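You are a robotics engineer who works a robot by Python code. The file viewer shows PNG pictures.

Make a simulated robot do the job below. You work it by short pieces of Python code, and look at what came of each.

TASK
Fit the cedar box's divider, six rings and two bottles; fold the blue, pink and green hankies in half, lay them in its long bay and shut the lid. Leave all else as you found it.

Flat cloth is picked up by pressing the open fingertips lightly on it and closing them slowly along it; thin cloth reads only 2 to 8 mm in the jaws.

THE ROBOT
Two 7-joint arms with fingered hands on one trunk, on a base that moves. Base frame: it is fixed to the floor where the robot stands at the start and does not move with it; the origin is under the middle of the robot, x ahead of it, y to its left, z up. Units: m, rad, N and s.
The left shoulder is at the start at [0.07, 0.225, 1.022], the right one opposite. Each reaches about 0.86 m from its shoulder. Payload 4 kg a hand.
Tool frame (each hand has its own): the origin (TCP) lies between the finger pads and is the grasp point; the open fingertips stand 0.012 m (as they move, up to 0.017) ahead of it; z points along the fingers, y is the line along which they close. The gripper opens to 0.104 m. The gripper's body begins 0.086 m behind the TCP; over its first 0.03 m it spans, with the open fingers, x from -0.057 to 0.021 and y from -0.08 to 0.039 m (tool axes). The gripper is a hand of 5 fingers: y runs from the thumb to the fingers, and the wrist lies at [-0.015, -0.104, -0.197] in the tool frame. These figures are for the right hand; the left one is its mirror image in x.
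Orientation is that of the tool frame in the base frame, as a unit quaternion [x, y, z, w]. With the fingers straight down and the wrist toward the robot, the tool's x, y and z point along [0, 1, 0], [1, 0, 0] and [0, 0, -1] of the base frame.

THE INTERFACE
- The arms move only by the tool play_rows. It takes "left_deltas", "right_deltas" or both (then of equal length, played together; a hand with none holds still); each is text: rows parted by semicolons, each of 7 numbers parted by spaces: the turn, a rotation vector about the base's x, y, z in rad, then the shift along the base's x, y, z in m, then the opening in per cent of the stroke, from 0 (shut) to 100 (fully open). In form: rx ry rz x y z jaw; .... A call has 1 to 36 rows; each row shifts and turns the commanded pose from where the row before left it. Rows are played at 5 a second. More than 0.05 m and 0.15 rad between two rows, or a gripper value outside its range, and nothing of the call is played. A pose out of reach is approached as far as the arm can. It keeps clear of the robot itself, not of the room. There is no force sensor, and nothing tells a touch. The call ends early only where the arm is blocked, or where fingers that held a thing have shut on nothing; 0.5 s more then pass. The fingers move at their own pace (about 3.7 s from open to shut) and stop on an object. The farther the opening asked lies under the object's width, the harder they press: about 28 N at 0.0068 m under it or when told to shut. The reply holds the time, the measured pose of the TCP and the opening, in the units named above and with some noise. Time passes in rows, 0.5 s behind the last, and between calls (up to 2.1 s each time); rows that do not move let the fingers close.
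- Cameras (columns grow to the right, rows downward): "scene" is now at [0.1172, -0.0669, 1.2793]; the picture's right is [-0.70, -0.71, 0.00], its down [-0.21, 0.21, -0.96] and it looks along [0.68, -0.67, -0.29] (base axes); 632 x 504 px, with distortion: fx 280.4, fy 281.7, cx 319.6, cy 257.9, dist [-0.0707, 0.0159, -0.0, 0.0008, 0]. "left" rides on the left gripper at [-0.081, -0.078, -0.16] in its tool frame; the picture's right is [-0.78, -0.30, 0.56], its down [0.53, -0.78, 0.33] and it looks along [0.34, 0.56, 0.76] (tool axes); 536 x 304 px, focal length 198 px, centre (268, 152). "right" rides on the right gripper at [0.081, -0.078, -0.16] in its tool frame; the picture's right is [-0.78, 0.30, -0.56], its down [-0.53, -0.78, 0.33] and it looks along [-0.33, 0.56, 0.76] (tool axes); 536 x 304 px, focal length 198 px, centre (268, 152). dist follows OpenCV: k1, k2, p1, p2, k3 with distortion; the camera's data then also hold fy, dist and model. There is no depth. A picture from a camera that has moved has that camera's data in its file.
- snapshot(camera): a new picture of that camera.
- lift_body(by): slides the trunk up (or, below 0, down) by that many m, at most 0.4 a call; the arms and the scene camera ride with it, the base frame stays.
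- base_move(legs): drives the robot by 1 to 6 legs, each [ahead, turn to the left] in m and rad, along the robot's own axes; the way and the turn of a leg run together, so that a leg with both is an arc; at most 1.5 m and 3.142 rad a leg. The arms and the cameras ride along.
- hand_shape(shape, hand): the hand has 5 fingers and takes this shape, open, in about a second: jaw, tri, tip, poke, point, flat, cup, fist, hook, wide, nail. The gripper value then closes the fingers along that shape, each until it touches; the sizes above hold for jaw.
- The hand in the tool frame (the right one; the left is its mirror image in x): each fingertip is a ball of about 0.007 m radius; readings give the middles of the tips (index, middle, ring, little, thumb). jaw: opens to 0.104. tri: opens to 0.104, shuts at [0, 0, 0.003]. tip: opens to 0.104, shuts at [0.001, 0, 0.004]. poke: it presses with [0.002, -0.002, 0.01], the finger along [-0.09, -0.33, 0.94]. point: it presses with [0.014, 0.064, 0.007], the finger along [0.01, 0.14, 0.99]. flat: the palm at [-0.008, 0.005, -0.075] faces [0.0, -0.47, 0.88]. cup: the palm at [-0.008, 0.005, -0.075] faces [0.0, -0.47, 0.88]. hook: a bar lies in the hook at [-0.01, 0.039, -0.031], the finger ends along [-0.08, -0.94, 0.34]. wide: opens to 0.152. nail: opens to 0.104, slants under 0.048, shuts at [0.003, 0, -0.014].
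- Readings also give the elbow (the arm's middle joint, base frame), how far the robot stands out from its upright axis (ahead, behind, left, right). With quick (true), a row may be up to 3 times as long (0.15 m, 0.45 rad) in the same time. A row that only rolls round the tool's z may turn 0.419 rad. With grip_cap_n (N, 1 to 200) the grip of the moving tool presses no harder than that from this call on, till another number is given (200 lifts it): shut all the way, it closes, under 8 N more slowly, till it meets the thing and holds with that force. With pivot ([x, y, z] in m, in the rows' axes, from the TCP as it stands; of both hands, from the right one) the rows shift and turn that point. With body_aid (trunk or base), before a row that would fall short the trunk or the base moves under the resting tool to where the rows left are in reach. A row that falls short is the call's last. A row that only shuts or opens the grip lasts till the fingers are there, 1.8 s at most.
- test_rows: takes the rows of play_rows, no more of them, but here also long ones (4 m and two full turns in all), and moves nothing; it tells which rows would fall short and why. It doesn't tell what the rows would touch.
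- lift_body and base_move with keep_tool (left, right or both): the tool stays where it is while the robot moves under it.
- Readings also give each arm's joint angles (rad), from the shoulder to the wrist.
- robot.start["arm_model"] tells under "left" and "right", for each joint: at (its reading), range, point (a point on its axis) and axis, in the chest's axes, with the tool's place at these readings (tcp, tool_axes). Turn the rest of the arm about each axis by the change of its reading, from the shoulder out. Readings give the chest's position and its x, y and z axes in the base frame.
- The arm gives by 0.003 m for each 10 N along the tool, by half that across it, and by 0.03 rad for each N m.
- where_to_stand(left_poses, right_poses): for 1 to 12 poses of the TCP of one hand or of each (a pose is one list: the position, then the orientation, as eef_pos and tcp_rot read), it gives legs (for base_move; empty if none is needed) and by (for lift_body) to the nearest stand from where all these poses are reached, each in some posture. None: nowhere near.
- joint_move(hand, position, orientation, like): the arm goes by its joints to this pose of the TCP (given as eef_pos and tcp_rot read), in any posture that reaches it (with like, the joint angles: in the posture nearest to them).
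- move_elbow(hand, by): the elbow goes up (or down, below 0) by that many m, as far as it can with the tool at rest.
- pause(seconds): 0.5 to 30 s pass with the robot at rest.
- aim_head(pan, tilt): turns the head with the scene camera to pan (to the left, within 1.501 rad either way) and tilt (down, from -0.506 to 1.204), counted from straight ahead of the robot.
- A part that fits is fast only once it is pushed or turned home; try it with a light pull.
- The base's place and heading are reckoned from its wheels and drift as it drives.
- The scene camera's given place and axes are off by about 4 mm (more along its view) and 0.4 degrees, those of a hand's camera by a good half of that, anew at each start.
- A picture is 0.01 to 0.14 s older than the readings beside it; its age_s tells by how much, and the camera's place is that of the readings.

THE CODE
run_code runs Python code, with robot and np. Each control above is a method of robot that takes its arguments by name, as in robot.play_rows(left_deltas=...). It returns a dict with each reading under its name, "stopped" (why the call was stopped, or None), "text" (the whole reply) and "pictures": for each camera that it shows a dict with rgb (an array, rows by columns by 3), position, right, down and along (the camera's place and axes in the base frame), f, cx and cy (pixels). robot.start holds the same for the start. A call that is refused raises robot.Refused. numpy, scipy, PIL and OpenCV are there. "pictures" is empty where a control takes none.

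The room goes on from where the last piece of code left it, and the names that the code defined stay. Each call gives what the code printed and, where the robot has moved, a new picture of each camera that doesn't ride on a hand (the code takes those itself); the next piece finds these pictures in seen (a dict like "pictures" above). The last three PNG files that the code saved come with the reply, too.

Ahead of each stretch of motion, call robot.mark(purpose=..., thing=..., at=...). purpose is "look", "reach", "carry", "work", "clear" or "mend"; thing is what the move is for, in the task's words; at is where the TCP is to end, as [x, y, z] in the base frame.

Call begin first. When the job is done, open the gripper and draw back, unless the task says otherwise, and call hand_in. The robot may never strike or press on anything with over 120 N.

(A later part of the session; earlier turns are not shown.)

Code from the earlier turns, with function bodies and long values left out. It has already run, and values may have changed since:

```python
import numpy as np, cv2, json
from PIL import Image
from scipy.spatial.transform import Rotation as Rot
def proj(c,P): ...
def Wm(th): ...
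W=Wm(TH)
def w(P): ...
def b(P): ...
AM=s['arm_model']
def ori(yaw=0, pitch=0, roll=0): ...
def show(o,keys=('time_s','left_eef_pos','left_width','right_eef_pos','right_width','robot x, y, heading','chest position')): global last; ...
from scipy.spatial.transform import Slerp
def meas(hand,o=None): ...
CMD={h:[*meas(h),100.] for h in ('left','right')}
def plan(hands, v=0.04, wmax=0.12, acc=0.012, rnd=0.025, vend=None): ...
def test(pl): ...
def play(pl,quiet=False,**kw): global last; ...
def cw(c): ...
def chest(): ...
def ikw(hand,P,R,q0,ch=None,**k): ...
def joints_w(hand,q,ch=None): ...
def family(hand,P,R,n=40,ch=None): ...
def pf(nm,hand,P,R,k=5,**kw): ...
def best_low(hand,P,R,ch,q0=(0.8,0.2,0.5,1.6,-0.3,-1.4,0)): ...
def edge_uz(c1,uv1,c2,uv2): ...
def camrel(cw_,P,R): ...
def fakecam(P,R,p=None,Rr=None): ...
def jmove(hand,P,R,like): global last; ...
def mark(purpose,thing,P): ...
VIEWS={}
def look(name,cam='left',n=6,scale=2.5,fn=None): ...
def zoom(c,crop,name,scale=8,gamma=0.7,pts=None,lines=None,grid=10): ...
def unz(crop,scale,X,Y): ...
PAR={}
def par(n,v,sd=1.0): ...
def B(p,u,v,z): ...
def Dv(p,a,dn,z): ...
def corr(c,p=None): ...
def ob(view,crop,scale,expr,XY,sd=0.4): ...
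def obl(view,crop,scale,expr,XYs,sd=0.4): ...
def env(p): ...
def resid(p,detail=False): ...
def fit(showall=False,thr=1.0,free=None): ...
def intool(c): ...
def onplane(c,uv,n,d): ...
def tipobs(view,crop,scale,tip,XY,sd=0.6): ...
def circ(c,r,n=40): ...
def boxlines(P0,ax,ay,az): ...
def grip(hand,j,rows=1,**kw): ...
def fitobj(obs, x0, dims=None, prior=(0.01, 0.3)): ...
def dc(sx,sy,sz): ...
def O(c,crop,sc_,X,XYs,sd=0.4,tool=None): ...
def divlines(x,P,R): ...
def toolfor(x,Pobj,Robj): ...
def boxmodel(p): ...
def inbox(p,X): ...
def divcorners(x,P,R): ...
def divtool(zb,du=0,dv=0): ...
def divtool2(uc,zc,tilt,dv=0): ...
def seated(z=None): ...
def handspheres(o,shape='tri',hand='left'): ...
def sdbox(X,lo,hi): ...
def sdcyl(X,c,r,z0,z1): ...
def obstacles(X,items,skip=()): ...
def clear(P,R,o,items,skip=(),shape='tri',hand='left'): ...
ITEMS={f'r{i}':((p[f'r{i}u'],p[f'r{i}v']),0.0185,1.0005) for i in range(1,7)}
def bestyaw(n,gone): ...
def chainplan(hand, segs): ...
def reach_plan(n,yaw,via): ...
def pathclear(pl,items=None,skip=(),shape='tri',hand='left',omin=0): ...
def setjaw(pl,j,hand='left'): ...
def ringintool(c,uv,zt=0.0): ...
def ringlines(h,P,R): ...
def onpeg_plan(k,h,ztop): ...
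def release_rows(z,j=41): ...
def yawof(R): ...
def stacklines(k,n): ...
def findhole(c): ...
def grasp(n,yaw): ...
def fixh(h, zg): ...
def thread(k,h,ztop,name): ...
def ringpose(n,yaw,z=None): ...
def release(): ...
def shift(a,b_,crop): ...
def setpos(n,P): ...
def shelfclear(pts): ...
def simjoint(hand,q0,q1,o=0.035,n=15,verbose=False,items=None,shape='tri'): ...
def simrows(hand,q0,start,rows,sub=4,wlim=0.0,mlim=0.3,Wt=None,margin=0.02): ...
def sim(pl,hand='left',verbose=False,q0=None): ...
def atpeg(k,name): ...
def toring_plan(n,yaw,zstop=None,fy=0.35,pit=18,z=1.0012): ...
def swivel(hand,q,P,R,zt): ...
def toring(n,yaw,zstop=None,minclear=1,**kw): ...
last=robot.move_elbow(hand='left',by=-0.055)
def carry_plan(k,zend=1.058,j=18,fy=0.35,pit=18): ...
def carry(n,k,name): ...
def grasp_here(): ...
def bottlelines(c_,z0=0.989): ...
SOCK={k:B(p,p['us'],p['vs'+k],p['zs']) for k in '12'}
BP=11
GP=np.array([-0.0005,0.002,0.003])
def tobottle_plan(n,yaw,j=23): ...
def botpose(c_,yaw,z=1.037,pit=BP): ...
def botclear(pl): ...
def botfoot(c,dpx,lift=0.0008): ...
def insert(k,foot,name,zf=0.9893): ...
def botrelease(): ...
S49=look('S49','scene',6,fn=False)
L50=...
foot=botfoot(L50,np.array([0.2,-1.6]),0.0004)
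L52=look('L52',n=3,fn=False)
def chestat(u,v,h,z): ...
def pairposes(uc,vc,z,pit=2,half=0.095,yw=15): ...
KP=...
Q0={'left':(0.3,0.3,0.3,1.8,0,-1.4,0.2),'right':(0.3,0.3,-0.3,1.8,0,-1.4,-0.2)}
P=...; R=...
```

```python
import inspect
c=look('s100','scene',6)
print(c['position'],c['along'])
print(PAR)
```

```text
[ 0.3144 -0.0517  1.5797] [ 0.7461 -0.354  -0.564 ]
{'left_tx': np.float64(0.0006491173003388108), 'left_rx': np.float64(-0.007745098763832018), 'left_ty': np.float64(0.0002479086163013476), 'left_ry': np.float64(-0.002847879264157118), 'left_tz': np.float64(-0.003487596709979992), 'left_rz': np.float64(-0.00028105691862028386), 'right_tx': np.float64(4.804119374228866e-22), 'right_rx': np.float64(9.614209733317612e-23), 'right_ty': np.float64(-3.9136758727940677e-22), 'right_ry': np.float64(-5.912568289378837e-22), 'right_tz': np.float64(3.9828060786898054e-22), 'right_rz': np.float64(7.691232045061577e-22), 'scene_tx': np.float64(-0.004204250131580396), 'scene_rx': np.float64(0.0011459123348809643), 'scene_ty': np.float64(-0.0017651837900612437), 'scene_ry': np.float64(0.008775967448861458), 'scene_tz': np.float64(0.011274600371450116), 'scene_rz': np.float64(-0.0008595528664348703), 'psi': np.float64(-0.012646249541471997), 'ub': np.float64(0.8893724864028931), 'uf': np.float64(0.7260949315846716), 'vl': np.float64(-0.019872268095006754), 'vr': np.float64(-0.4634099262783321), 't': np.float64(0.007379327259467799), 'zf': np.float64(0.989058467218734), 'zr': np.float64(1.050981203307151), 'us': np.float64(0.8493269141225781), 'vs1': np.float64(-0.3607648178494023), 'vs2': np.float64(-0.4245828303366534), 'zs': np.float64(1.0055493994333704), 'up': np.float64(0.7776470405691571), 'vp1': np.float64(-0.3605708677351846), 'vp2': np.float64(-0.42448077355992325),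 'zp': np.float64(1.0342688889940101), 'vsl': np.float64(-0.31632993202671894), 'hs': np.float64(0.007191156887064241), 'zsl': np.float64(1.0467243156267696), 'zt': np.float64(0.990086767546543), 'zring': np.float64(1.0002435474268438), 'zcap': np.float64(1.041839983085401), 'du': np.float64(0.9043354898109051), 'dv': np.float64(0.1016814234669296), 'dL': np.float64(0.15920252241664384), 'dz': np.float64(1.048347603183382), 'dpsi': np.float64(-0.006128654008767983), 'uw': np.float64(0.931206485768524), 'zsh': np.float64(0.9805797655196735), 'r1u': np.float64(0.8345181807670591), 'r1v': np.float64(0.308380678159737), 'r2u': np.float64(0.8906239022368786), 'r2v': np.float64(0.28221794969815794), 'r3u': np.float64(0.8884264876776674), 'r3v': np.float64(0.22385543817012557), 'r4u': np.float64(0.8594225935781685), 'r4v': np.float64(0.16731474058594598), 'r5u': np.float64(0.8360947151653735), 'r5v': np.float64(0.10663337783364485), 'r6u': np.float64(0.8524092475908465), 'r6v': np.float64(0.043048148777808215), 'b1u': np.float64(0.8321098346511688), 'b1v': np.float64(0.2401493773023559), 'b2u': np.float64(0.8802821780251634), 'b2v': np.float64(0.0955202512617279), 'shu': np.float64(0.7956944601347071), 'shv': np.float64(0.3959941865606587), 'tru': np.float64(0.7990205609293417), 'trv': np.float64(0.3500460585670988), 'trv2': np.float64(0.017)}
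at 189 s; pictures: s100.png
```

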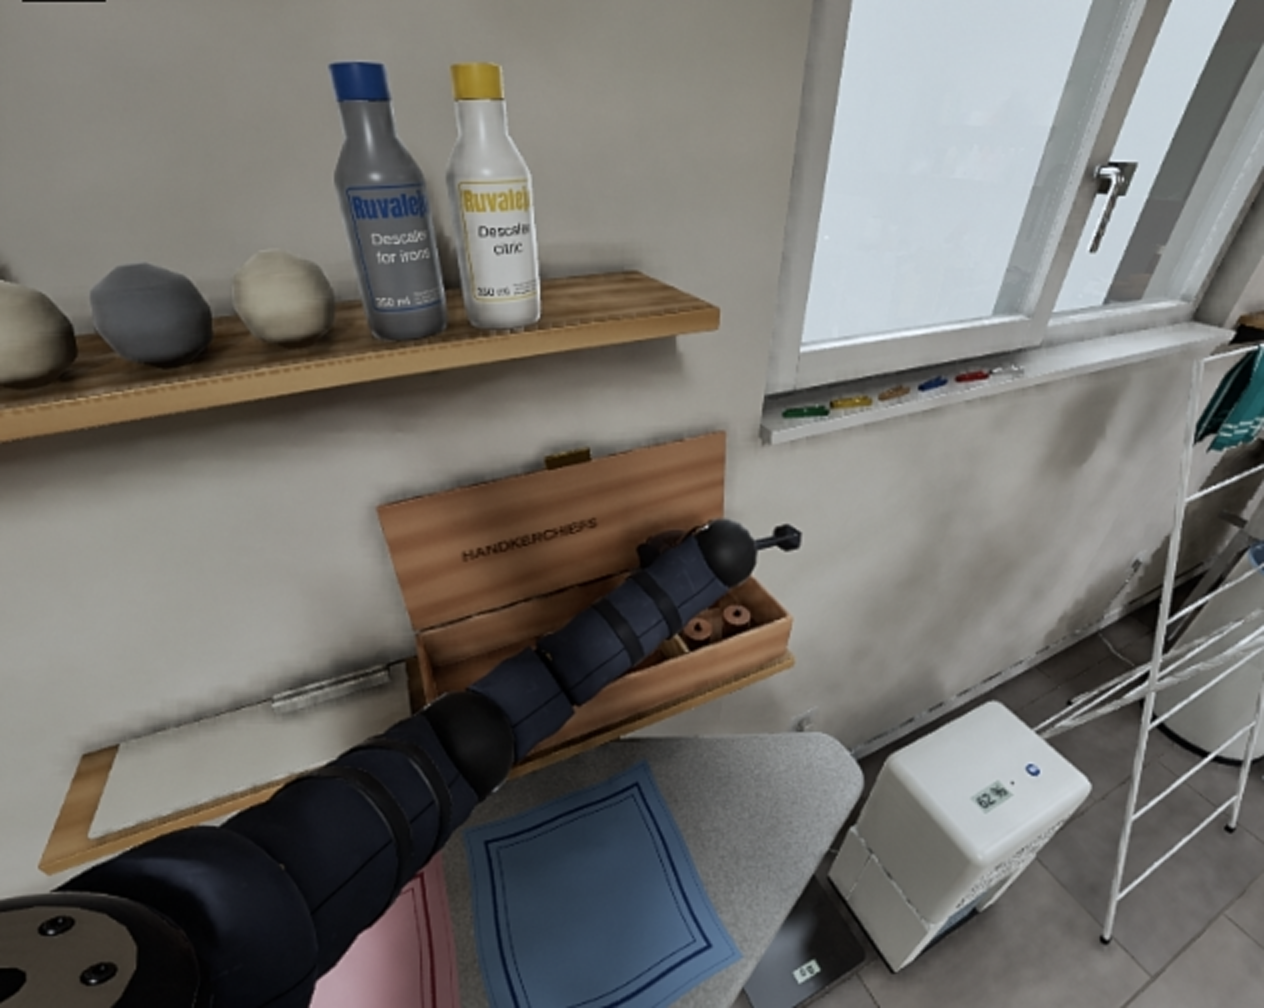

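```python
print(list(VIEWS.keys()))
c=corr(look('s100','scene',16,fn=False))
def ortho(c,z,u0,u1,v0,v1,res=0.0005,name=None,gamma=0.8,grid=0.05,pts=None):
    us=np.arange(u1,u0,-res);vs=np.arange(v1,v0,-res)
    U,V=np.meshgrid(us,vs,indexing='ij');P=np.stack([U.ravel(),V.ravel(),np.full(U.size,z)],1)
    px=proj(c,P).reshape(U.shape+(2,)).astype(np.float32)
    bad=((P-c['position'])@c['along']<0.02).reshape(U.shape);px[bad]=-10
    im=cv2.remap(c['rgb'],px[...,0],px[...,1],cv2.INTER_CUBIC)
    im=np.ascontiguousarray((np.clip(im/255.,0,1)**gamma*255).astype(np.uint8))
    if name:
        o=im.copy()
        if grid:
            for u in np.arange(np.ceil(u0/grid)*grid,u1,grid):
                Y=int(round((u1-u)/res));cv2.line(o,(0,Y),(10,Y),(255,255,0),1);cv2.putText(o,f'{u:.2f}',(12,Y+4),0,0.4,(255,255,0),1)
            for v in np.arange(np.ceil(v0/grid)*grid,v1,grid):
                X=int(round((v1-v)/res));cv2.line(o,(X,0),(X,10),(255,255,0),1);cv2.putText(o,f'{v:.2f}',(X-16,24),0,0.4,(255,255,0),1)
        if pts is not None:
            for p in pts: cv2.drawMarker(o,(int(round((v1-p[1])/res)),int(round((u1-p[0])/res))),(0,255,0),cv2.MARKER_CROSS,12,1)
        Image.fromarray(o).save(name)
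    return im
ortho(c,0.873,0.42,0.78,-0.32,0.06,0.0004,'o1.png');
zoom(c,(225,370,385,504),'z1.png',7,0.8);
```

```text
['L2', 'S4', 'S5', 'L3', 'S6', 'L4', 'S7', 'L5', 'S8', 'L6', 'L7', 'L8', 'S9', 'L9', 'S10', 'L10', 'L11', 'S11', 'L12', 'S12', 'L13', 'S13', 'L14', 'S14', 'L15', 'S15', 'L16', 'L17', 'S17', 'L18', 'L19', 'S19', 'L20', 'L21', 'L22', 'S22', 'L23', 'L24', 'L25', 'S25', 'L26', 'L27', 'L28', 'L29', 'S29', 'L30', 'L31', 'L32', 'L33', 'L34', 'L35', 'L36', 'L37', 'L38', 'L39', 'L40', 'L41', 'L42', 'L43', 'L44', 'S44', 'L45', 'L46', 'L47', 'L48', 'L49', 'S49', 'L50', 'L51', 'L52', 's100']
at 189 s; pictures: o1.png, z1.png
```

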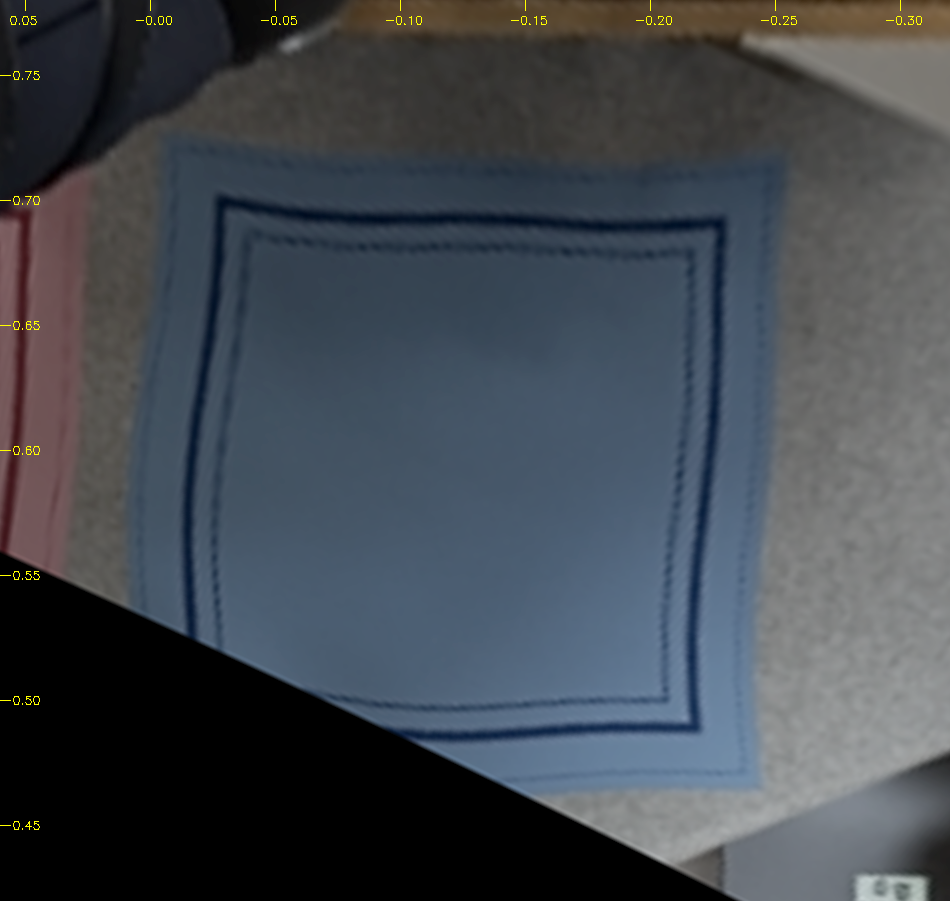

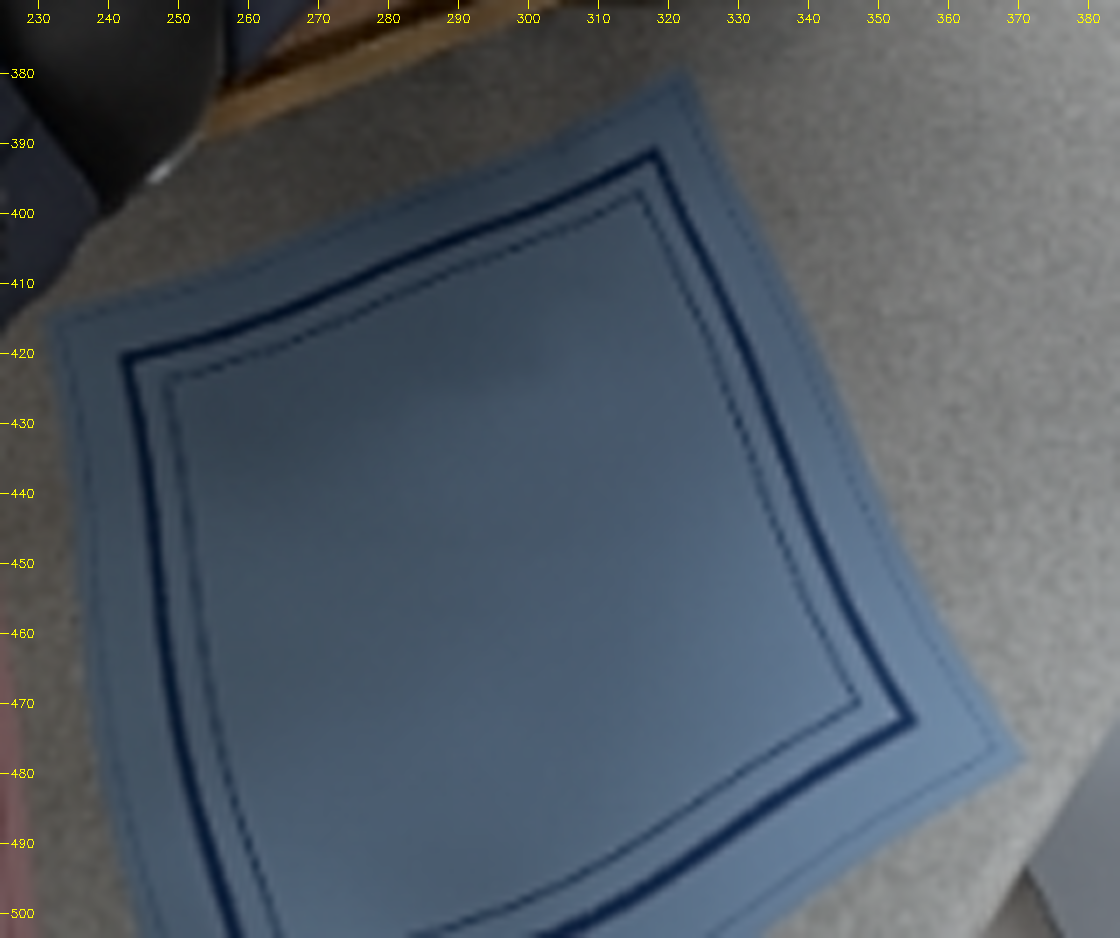

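```python
Q0={'left':(0.3,0.3,0.3,1.8,0,-1.4,0.2),'right':(0.3,0.3,-0.3,1.8,0,-1.4,-0.2)}
print({h:AM[h]['range'] for h in AM})
sets={'blue':pairposes(0.592,-0.124,0.884),'blueup':pairposes(0.60,-0.14,1.05,15),'pink':pairposes(0.60,0.155,0.884),'pinkup':pairposes(0.60,0.12,1.05,15),'rim':pairposes(0.72,-0.167,1.13,25),'bay':pairposes(0.85,-0.167,1.02,22)}
for z in (1.35,1.40):
  for hd in (-18,-12,-6,0):
    ch=chestat(0.205,0.026,hd,z);s=''
    for n,pp in sets.items():
        for h in pp:
            q,e,el,m=best_low(h,*pp[h],ch,Q0[h]);s+=f' {n}{h[0]}:{m:.2f}/{el[2]:.2f}'+('!' if e>0.002 else '')
    print(z,hd,s)
```

```text
{'left': [[-1.15192, 2.96706], [-0.40143, 2.56563], [-2.56563, 2.56563], [0.03491, 2.51327], [-2.86234, 2.86234], [-2.00713, 2.00713], [-3.00197, 3.00197]], 'right': [[-1.15192, 2.96706], [-0.40143, 2.56563], [-2.56563, 2.56563], [0.03491, 2.51327], [-2.86234, 2.86234], [-2.00713, 2.00713], [-3.00197, 3.00197]]}
1.35 -18  bluel:0.48/1.02 bluer:0.45/1.02 blueupl:0.13/1.02 blueupr:0.22/1.02 pinkl:0.30/1.07 pinkr:0.44/1.05 pinkupl:0.00/1.06! pinkupr:0.37/1.04 riml:0.30/1.04 rimr:0.45/1.05 bayl:0.45/1.05 bayr:0.45/1.09
1.35 -12  bluel:0.50/1.02 bluer:0.45/1.02 blueupl:0.20/1.02 blueupr:0.15/1.02 pinkl:0.33/1.05 pinkr:0.45/1.03 pinkupl:0.00/1.06! pinkupr:0.30/1.03 riml:0.39/1.06 rimr:0.42/1.04 bayl:0.45/1.07 bayr:0.45/1.07
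1.35 -6  bluel:0.45/1.02 bluer:0.45/1.03 blueupl:0.27/1.02 blueupr:0.08/1.02 pinkl:0.37/1.04 pinkr:0.45/1.02 pinkupl:0.00/1.10! pinkupr:0.23/1.02 riml:0.45/1.07 rimr:0.34/1.04 bayl:0.45/1.09 bayr:0.47/1.06
1.35 0  bluel:0.45/1.02 bluer:0.41/1.03 blueupl:0.34/1.03 blueupr:0.03/1.03 pinkl:0.41/1.03 pinkr:0.48/1.02 pinkupl:0.00/1.32! pinkupr:0.16/1.02 riml:0.44/1.10 rimr:0.27/1.03 bayl:0.43/1.13 bayr:0.51/1.05
1.4 -18  bluel:0.54/1.07 bluer:0.45/1.07 blueupl:0.23/1.07 blueupr:0.31/1.07 pinkl:0.45/1.12 pinkr:0.44/1.10 pinkupl:0.00/1.14! pinkupr:0.45/1.08 riml:0.36/1.08 rimr:0.45/1.09 bayl:0.45/1.09 bayr:0.45/1.13
1.4 -12  bluel:0.51/1.07 bluer:0.45/1.07 blueupl:0.29/1.07 blueupr:0.24/1.07 pinkl:0.45/1.10 pinkr:0.45/1.08 pinkupl:0.00/1.11! pinkupr:0.39/1.07 riml:0.45/1.09 rimr:0.45/1.08 bayl:0.45/1.11 bayr:0.45/1.12
1.4 -6  bluel:0.45/1.07 bluer:0.45/1.08 blueupl:0.36/1.07 blueupr:0.18/1.08 pinkl:0.45/1.09 pinkr:0.45/1.07 pinkupl:0.03/1.10 pinkupr:0.32/1.07 riml:0.45/1.10 rimr:0.40/1.08 bayl:0.45/1.13 bayr:0.46/1.10
1.4 0  bluel:0.47/1.07 bluer:0.45/1.08 blueupl:0.42/1.07 blueupr:0.13/1.08 pinkl:0.45/1.08 pinkr:0.49/1.07 pinkupl:0.08/1.09 pinkupr:0.26/1.07 riml:0.44/1.12 rimr:0.33/1.07 bayl:0.43/1.17 bayr:0.50/1.10
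at 189 s; pictures: none, as the robot has not moved
```

```python
CMD['right'][0],CMD['right'][1]=meas('right')
c0,Cm0=chest();h0=np.degrees(np.arctan2(Cm0[1,0],Cm0[0,0]));print(c0,h0)
H1=-9.0
base0=w([last['robot x, y, heading'][0],last['robot x, y, heading'][1],0]);print(base0)
def turned(P,R,dh,base=None):
    base=base0 if base is None else base
    M=Wm(np.radians(dh));return base+M@(np.array(P)-base),M@R
pre=pairposes(0.585,-0.124,1.0,4)
tg={h:turned(*pre[h],h0-H1) for h in pre}
for h in tg: print(h,tg[h][0],yawof(tg[h][1]))
import copy
def withlift(dz):
    # pretend state after lift_body(dz)
    global last,CMD
    keep=(last,copy.deepcopy(CMD));last=dict(last);last['chest position']=list(np.array(last['chest position'])+[0,0,dz])
    for h in CMD: CMD[h][0]=CMD[h][0]+[0,0,dz]
    return keep
keep=withlift(0.05)
PL,RL,_=CMD['left'];PR,RR,_=CMD['right']
wl=[(PL+[-0.03,0.005,0.015],ori(-10,13),25),([0.70,-0.33,1.10],ori(-35,12),35),(tg['left'][0],tg['left'][1],40)]
Rm=lambda A,B_,t:Slerp([0,1],Rot.from_matrix([A,B_]))(t).as_matrix()
wr=[(PR*0.9+tg['right'][0]*0.1,Rm(RR,tg['right'][1],.1),92),(PR*.55+tg['right'][0]*.45,Rm(RR,tg['right'][1],.45),70),(tg['right'][0],tg['right'][1],40)]
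pl=plan({'left':wl,'right':wr});print(len(pl['left']))
sim(pl,'left',True);sim(pl,'right',True);pathclear(pl)
last,CMD=keep
```

```text
[0.2023 0.0257 1.3505] -51.21259747874019
[0.1985 0.0258 0.    ]
left [ 0.4479 -0.2744  1.    ] -57.2125974787402
right [ 0.3203 -0.4152  1.    ] -27.212597478740197
18
sim left: end q [ 0.31  0.32 -1.13  2.11 -0.2  -1.59  1.04] elbow [0.56 0.08 1.1 ] zmax 1.20 zmin 1.10 err 0.0001 margin 0.40 (j4 row 15) shelf 0.124 dq 0.10
[ 0.84  0.28 -0.66  1.27 -0.13 -1.56  1.2 ] [ 0.64 -0.03  1.2 ]
[ 0.81  0.3  -0.67  1.35 -0.13 -1.58  1.18] [ 0.64 -0.02  1.19]
[ 0.78  0.32 -0.68  1.45 -0.13 -1.6   1.16] [ 0.64 -0.01  1.19]
[ 0.74  0.35 -0.69  1.55 -0.1  -1.6   1.13] [0.64 0.   1.18]
[ 0.7   0.37 -0.7   1.64 -0.08 -1.6   1.09] [0.64 0.01 1.17]
[ 0.67  0.4  -0.71  1.73 -0.05 -1.59  1.06] [0.64 0.03 1.17]
[ 0.64  0.42 -0.72  1.81 -0.02 -1.58  1.04] [0.64 0.04 1.16]
[ 0.61  0.44 -0.73  1.87  0.   -1.57  1.01] [0.64 0.05 1.16]
[ 0.57  0.44 -0.76  1.93  0.   -1.58  1.01] [0.63 0.06 1.15]
[ 0.53  0.44 -0.8   1.98 -0.01 -1.59  1.01] [0.62 0.06 1.14]
[ 0.49  0.43 -0.84  2.02 -0.03 -1.6   1.02] [0.62 0.07 1.14]
[ 0.46  0.41 -0.88  2.06 -0.06 -1.6   1.02] [0.61 0.07 1.13]
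[ 0.43  0.4  -0.93  2.08 -0.08 -1.6   1.03] [0.6  0.07 1.12]
[ 0.4   0.38 -0.98  2.1  -0.11 -1.6   1.03] [0.59 0.08 1.12]
[ 0.37  0.36 -1.03  2.11 -0.14 -1.6   1.04] [0.58 0.08 1.11]
[ 0.34  0.34 -1.08  2.11 -0.17 -1.6   1.04] [0.57 0.08 1.11]
[ 0.32  0.33 -1.11  2.11 -0.19 -1.59  1.04] [0.56 0.08 1.1 ]
[ 0.31  0.32 -1.13  2.11 -0.2  -1.59  1.04] [0.56 0.08 1.1 ]
sim right: end q [-0.14  0.53 -0.25  2.21  0.42 -1.16  0.11] elbow [-0.07 -0.26  1.11] zmax 1.41 zmin 1.11 err 0.0002 margin 0.02 (j6 row 0) shelf 0.557 dq 0.12
[ 0.28  1.53  0.78  1.78  1.63 -1.99  0.19] [-0.18 -0.39  1.41]
[ 0.27  1.47  0.8   1.85  1.61 -1.99  0.22] [-0.17 -0.39  1.39]
[ 0.25  1.39  0.79  1.96  1.59 -1.98  0.25] [-0.17 -0.39  1.36]
[ 0.23  1.3   0.79  2.07  1.55 -1.97  0.28] [-0.16 -0.39  1.33]
[ 0.19  1.21  0.77  2.16  1.51 -1.94  0.3 ] [-0.15 -0.39  1.3 ]
[ 0.15  1.13  0.74  2.25  1.46 -1.91  0.31] [-0.15 -0.39  1.28]
[ 0.1   1.06  0.7   2.33  1.39 -1.86  0.31] [-0.14 -0.38  1.25]
[ 0.05  0.99  0.64  2.39  1.31 -1.81  0.3 ] [-0.13 -0.37  1.23]
[-0.    0.93  0.56  2.43  1.22 -1.74  0.29] [-0.13 -0.35  1.21]
[-0.05  0.88  0.46  2.46  1.11 -1.67  0.28] [-0.13 -0.34  1.2 ]
[-0.09  0.83  0.35  2.48  0.99 -1.6   0.26] [-0.12 -0.33  1.18]
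[-0.11  0.79  0.23  2.47  0.87 -1.52  0.25] [-0.12 -0.31  1.17]
[-0.13  0.74  0.11  2.44  0.76 -1.45  0.22] [-0.11 -0.3   1.16]
[-0.14  0.68 -0.    2.4   0.65 -1.37  0.2 ] [-0.1  -0.29  1.14]
[-0.14  0.63 -0.1   2.34  0.55 -1.3   0.16] [-0.09 -0.28  1.13]
[-0.14  0.58 -0.18  2.28  0.48 -1.23  0.14] [-0.08 -0.27  1.12]
[-0.14  0.55 -0.23  2.23  0.44 -1.19  0.12] [-0.07 -0.26  1.12]
[-0.14  0.53 -0.25  2.21  0.42 -1.16  0.11] [-0.07 -0.26  1.11]
clearance [('lid', (18, 0)), ('front', (35, 5)), ('C1', (39, 0)), ('divider', (39, 5))] of 18
at 189 s; pictures: none, as the robot has not moved
```

```python
class Fake:
    def __init__(s,h=None,z=None,cmd=None,q=None): s.a=(h,z,cmd,q)
    def __enter__(s):
        global last,CMD
        s.keep=(last,copy.deepcopy(CMD));last=dict(last);h,z,cmd,q=s.a
        c,Cm=chest()
        if h is not None:
            Cm=Wm(np.radians(h));last['chest axes']=(W@Cm).T.tolist()
        if z is not None: c[2]=z;last['chest position']=list(b(c))
        if cmd: 
            for k in cmd: CMD[k]=[np.array(cmd[k][0],float),cmd[k][1],cmd[k][2] if len(cmd[k])>2 else 0]
        if q:
            for k in q: last[k+'_joint angles']=list(q[k])
    def __exit__(s,*a):
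        global last,CMD
        last,CMD=s.keep
def pair(uc,vc,z,pit=2,j=0,half=0.095,yw=15,rot=0):
    M=Wm(np.radians(rot));c=np.array([uc,vc,z])
    return {'left':(c+M@[0,half,0],ori(rot-yw,pit),j),'right':(c+M@[0,-half,0],ori(rot+yw,pit),j)}
def pplan(wps,**k): return plan({h:[p[h] for p in wps] for h in ('left','right')},**k)
def handgap(pl):
    g=[]
    for l,r in zip(pl['left'],pl['right']):
        A=handspheres(l[2]*0.001036,'tri','left');B_=handspheres(r[2]*0.001036,'tri','right')
        XA=A[:,:3]@l[1].T+l[0];XB=B_[:,:3]@r[1].T+r[0]
        g.append((np.linalg.norm(XA[:,None]-XB[None],axis=2)-A[:,3][:,None]-B_[:,3][None]).min())
    return round(min(g),3)
def simboth(pl,adv=True,clr=True):
    for h in pl:
        Q,E,sh,e=sim(pl,h)
        if clr: pathclear(pl,hand=h,omin=0.004)
        if adv: last[h+'_joint angles']=list(Q[-1]);CMD[h]=list(pl[h][-1])
    if len(pl)==2: print('handgap',handgap(pl),'rows',len(pl['left']))
q={'left':[0.31,0.32,-1.13,2.11,-0.2,-1.59,1.04],'right':[-0.14,0.53,-0.25,2.21,0.42,-1.16,0.11]}
with Fake(H1,1.40,{h:(*pre[h],40) for h in pre},q):
    last['left_width']=last['right_width']=0.004
    for nm,vc in (('blue',-0.124),('pink',0.155)):
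        print('-----',nm)
        simboth(pplan([pair(0.592,vc,0.884)]) if nm=='blue' else pplan([pair(0.82,-0.167,1.09,20),pair(0.70,-0.1,1.10,15),pair(0.6,vc,0.98,3),pair(0.592,vc,0.884)]))
        simboth(pplan([pair(0.592,vc,1.0),pair(0.66,vc*.3-0.167*.7,1.12,15),pair(0.75,-0.167,1.12,25),pair(0.85,-0.167,1.02,25)]))
```

```text
----- blue
sim left: end q [ 0.25  0.33 -1.17  1.79 -0.26 -1.26  1.16] elbow [0.41 0.31 1.09] zmax 1.10 zmin 1.09 err 0.0002 margin 0.42 (j4 row 0) shelf 0.332 dq 0.08
clearance [('front', (84, 2)), ('left', (85, 2)), ('back', (255, 2)), ('rack', (259, 5))] of 6
sim right: end q [-0.15  0.45 -0.34  1.87  0.35 -0.88  0.02] elbow [ 0.19 -0.34  1.1 ] zmax 1.11 zmin 1.10 err 0.0002 margin 0.33 (j4 row 0) shelf 0.332 dq 0.09
clearance [('front', (82, 2)), ('divider', (107, 4)), ('s1', (155, 4)), ('peg1', (170, 5))] of 6
handgap 0.025 rows 6
sim left: end q [ 0.66  0.2  -1.    1.41 -0.24 -0.95  1.07] elbow [0.52 0.25 1.15] zmax 1.15 zmin 1.09 err 0.0002 margin 0.31 (j6 row 6) shelf 0.203 dq 0.13
clearance [('left', (2, 14)), ('back', (15, 14)), ('lid', (22, 14)), ('front', (32, 12))] of 15
sim right: end q [ 0.46  0.35 -0.32  1.37  0.72 -0.66 -0.31] elbow [ 0.37 -0.34  1.13] zmax 1.13 zmin 1.10 err 0.0002 margin 0.28 (j4 row 6) shelf 0.203 dq 0.15
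clearance [('divider', (4, 14)), ('back', (12, 14)), ('lid', (20, 14)), ('front', (34, 12))] of 15
handgap 0.025 rows 15
----- pink
sim left: end q [-0.1   1.1  -0.85  2.02 -0.14 -0.72  1.28] elbow [0.35 0.52 1.24] zmax 1.28 zmin 1.14 err 0.0002 margin 0.17 (j4 row 11) shelf 0.171 dq 0.14
clearance [('left', (7, 0)), ('back', (18, 0)), ('lid', (25, 0)), ('front', (33, 5))] of 18
sim right: end q [-0.   -0.03 -0.86  1.64 -0.34 -1.05  0.52] elbow [ 0.25 -0.19  1.07] zmax 1.13 zmin 1.07 err 0.0002 margin 0.35 (j2 row 14) shelf 0.171 dq 0.14
clearance [('divider', (9, 0)), ('back', (16, 0)), ('lid', (22, 0)), ('front', (30, 7))] of 18
handgap 0.025 rows 18
sim left: end q [ 0.67  0.21 -1.03  1.41 -0.24 -0.96  1.09] elbow [0.52 0.26 1.15] zmax 1.31 zmin 1.14 err 0.0002 margin 0.07 (j4 row 6) shelf 0.203 dq 0.14
clearance [('left', (2, 18)), ('back', (15, 18)), ('lid', (22, 18)), ('front', (32, 16))] of 19
sim right: end q [ 0.45  0.32 -0.28  1.37  0.72 -0.68 -0.35] elbow [ 0.37 -0.33  1.12] zmax 1.12 zmin 1.07 err 0.0001 margin 0.24 (j4 row 9) shelf 0.203 dq 0.15
clearance [('divider', (4, 18)), ('back', (12, 18)), ('lid', (20, 18)), ('front', (34, 16))] of 19
handgap 0.025 rows 19
at 189 s; pictures: none, as the robot has not moved
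```

```python
mark('clear','second bottle',CMD['left'][0]+[0,0,0.05])
o=robot.lift_body(by=0.05);show(o)
for h in CMD: CMD[h][0],CMD[h][1]=meas(h)
print(CMD['left'][0],CMD['right'][0],last['right_joint angles'])
mark('reach','blue hanky',[0.592,-0.214,0.885])
o=robot.hand_shape(shape='tri',hand='right');show(o)
CMD['right'][2]=100
c=look('L53','left',6)
```

```text
stopped: None {'time_s': 190.6, 'left_eef_pos': [0.6915, -0.6032, 1.0883], 'left_width': 0.0204, 'right_eef_pos': [-0.1587, -0.5327, 1.4883], 'right_width': 0.1036, 'robot x, y, heading': [0.1968, -0.0368, -1.209], 'chest position': [0.2002, -0.0388, 1.4]}
[ 0.8441 -0.36    1.0883] [ 0.0137 -0.5557  1.4883] [0.766, 1.553, 0.311, 1.735, 1.627, -1.998, 0.175]
stopped: None {'time_s': 191.5, 'left_eef_pos': [0.692, -0.6025, 1.0889], 'left_width': 0.0204, 'right_eef_pos': [-0.159, -0.5317, 1.4895], 'right_width': 0.1022, 'robot x, y, heading': [0.1968, -0.0368, -1.209], 'chest position': [0.2002, -0.0378, 1.4001]}
at 191 s; pictures: scene, L53.png
```

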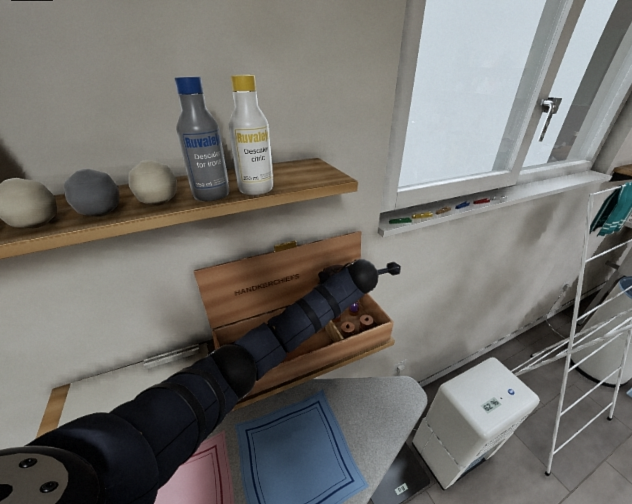

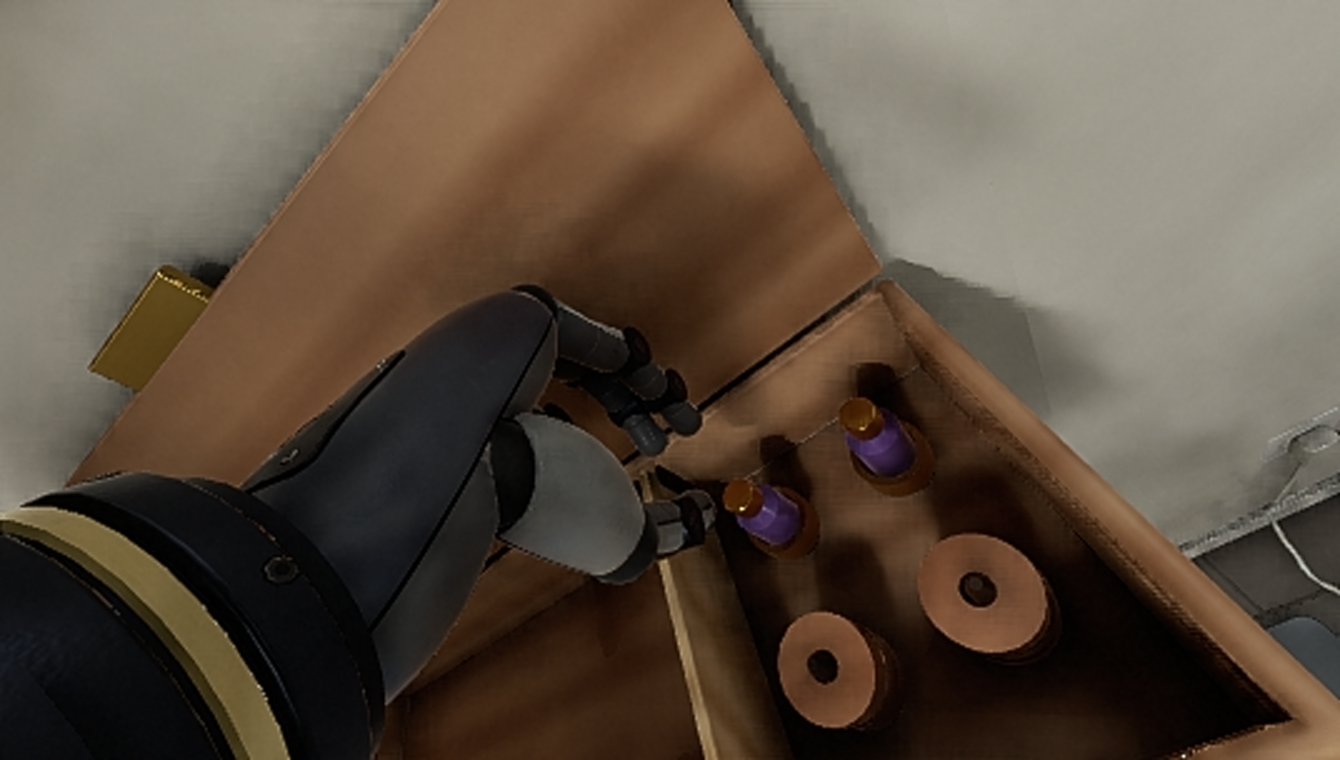

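```python
for h in CMD: CMD[h][0],CMD[h][1]=meas(h)
pre={h:v[:2] for h,v in pair(0.585,-0.124,1.0,4,half=0.095,yw=17).items()}
tg={h:turned(*pre[h],h0-H1) for h in pre}
PL,RL,_=CMD['left'];PR,RR,_=CMD['right']
wl=[(PL+[-0.03,0.005,0.012],ori(-10,13),25),([0.69,-0.33,1.10],ori(-35,12),36),(tg['left'][0],tg['left'][1],42)]
wr=[(PR*0.9+tg['right'][0]*0.1+[0,-0.01,0],ori(-49,4),90),(PR*.55+tg['right'][0]*.45+[0.02,-0.05,0],ori(-42,8),65),(tg['right'][0],tg['right'][1],42)]
pl=plan({'left':wl,'right':wr});print(len(pl['left']))
sim(pl,'left');sim(pl,'right');pathclear(pl);print(handgap(pl));test(pl);
```

```text
18
sim left: end q [ 0.33  0.34 -1.13  2.12 -0.17 -1.57  1.03] elbow [0.56 0.08 1.1 ] zmax 1.20 zmin 1.10 err 0.0001 margin 0.39 (j4 row 15) shelf 0.125 dq 0.10
sim right: end q [-0.14  0.5  -0.22  2.2   0.46 -1.18  0.03] elbow [-0.06 -0.25  1.11] zmax 1.40 zmin 1.11 err 0.0002 margin 0.02 (j6 row 0) shelf 0.559 dq 0.11
clearance [('lid', (18, 0)), ('front', (34, 5)), ('divider', (38, 5)), ('C1', (39, 0))] of 18
0.036
18 rows: every row is in reach
left fingertips at the last pose, as now bent (base frame): [[0.336, -0.419, 0.997], [0.354, -0.416, 0.997], [0.363, -0.384, 1.055], [0.373, -0.38, 1.061], [0.337, -0.381, 0.996]]
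right fingertips at the last pose, as now bent (base frame): [[0.224, -0.528, 1.001], [0.213, -0.541, 1.0], [0.151, -0.504, 1.05], [0.142, -0.512, 1.055], [0.134, -0.454, 0.994]]
at 191 s; pictures: scene
```

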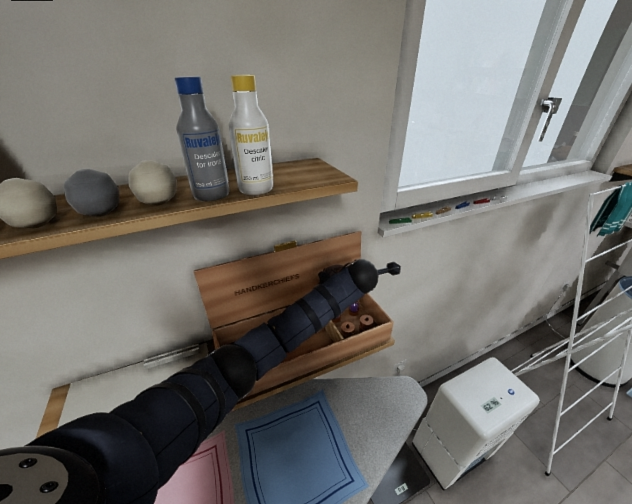

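```python
mark('reach','blue hanky',tg['left'][0])
o=play(pl)
print(last['stands out'],last['chest position'])
s=look('S54','scene',8);c=look('L54','left',6);r=look('R54','right',6)
```

```text
t=195.6 left: P [ 0.447  -0.2749  0.9999] err mm [-0.9 -0.5 -0.1] rot err deg [-0.   0.2 -0. ] w 0.0416 elbow [0.56  0.086 1.101] q [0.316, 0.333, -1.124, 2.114, -0.176, -1.562, 1.019] chest z 1.4007
t=195.6 right: P [ 0.321  -0.4154  0.9993] err mm [ 0.7 -0.3 -0.7] rot err deg [-0.2 -0.2 -0.2] w 0.0432 elbow [-0.079 -0.275  1.125] q [-0.11, 0.602, -0.304, 2.197, 0.45, -1.119, 0.141] chest z 1.4007
[0.48, 0.27, 0.38, 0.48] [0.2002, -0.0379, 1.4007]
at 196 s; pictures: scene, S54.png, L54.png, R54.png
```

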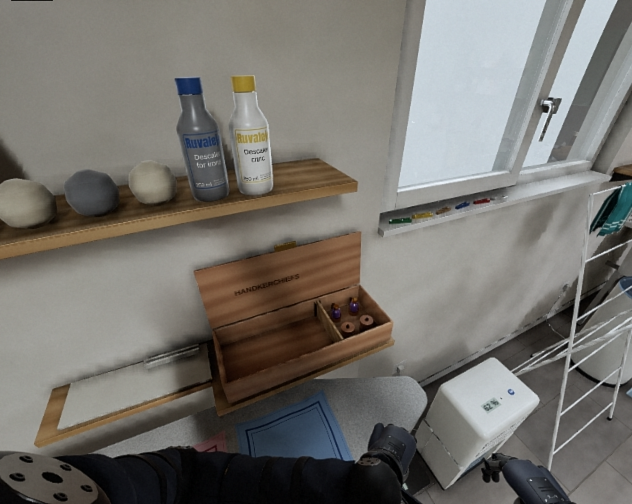

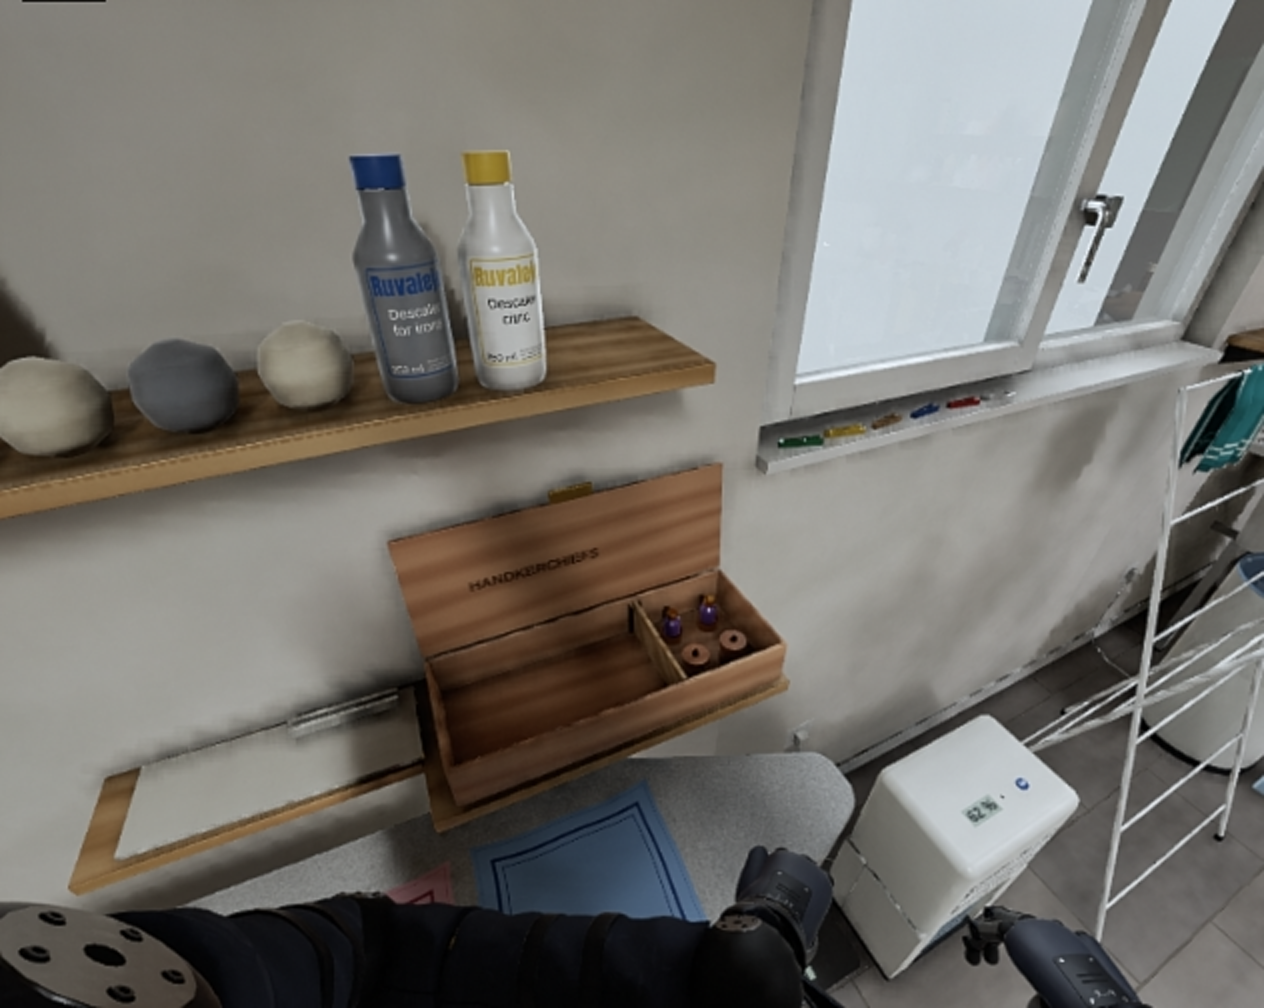

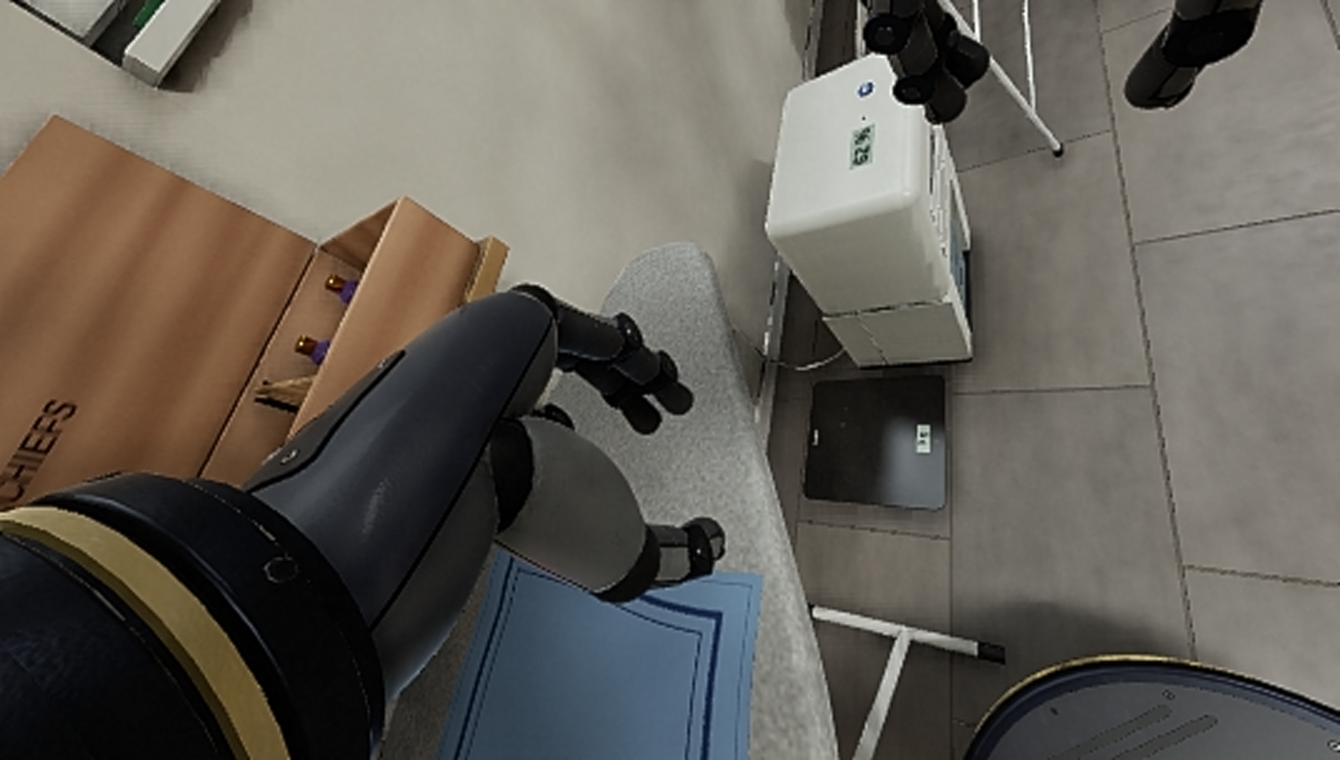

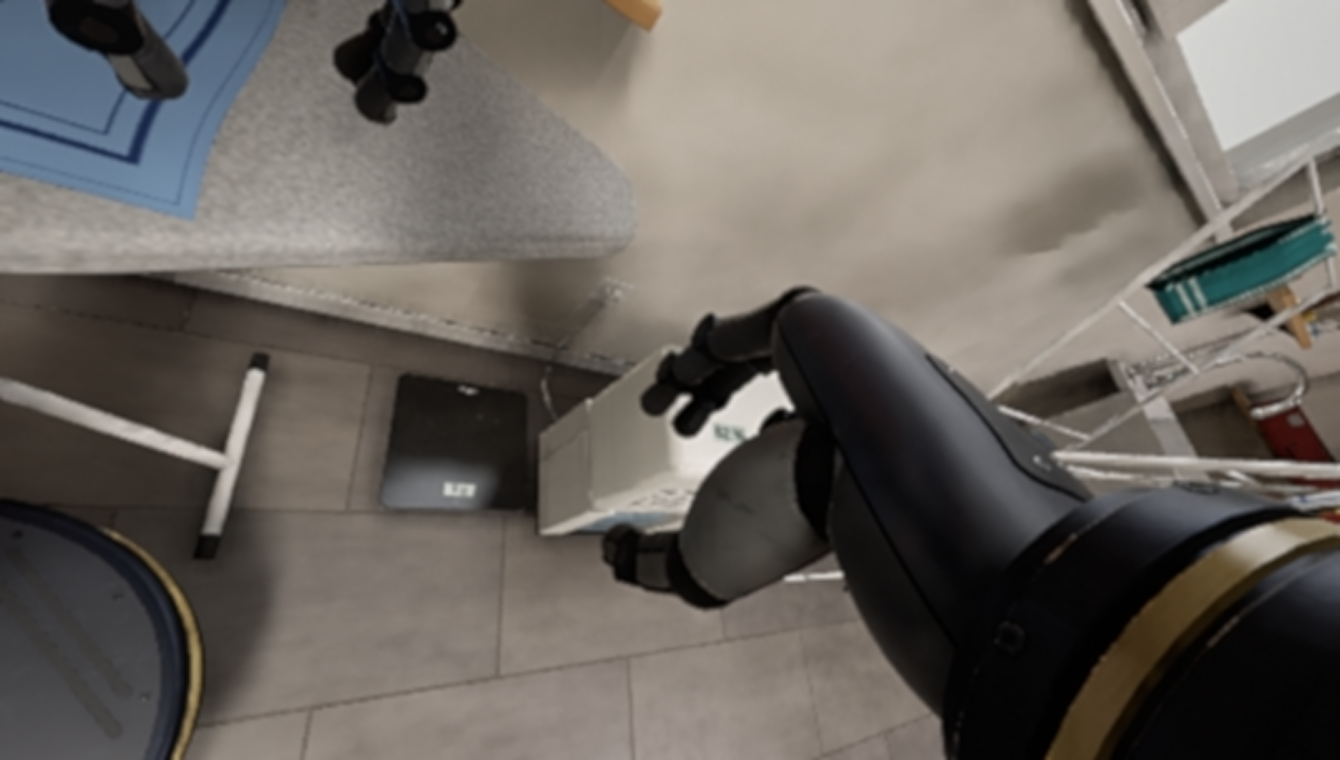

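```python
L=corr(VIEWS['L54']);Rr=corr(VIEWS['R54']);S0=corr(VIEWS['s100']);S1=corr(VIEWS['S54'])
zoom(L,(170,205,320,304),'z1.png',8,0.8);zoom(Rr,(0,20,120,110),'z2.png',9,0.8);zoom(S1,(225,380,365,465),'z3.png',8,0.8);
```

```text
at 196 s; pictures: z1.png, z2.png, z3.png
```

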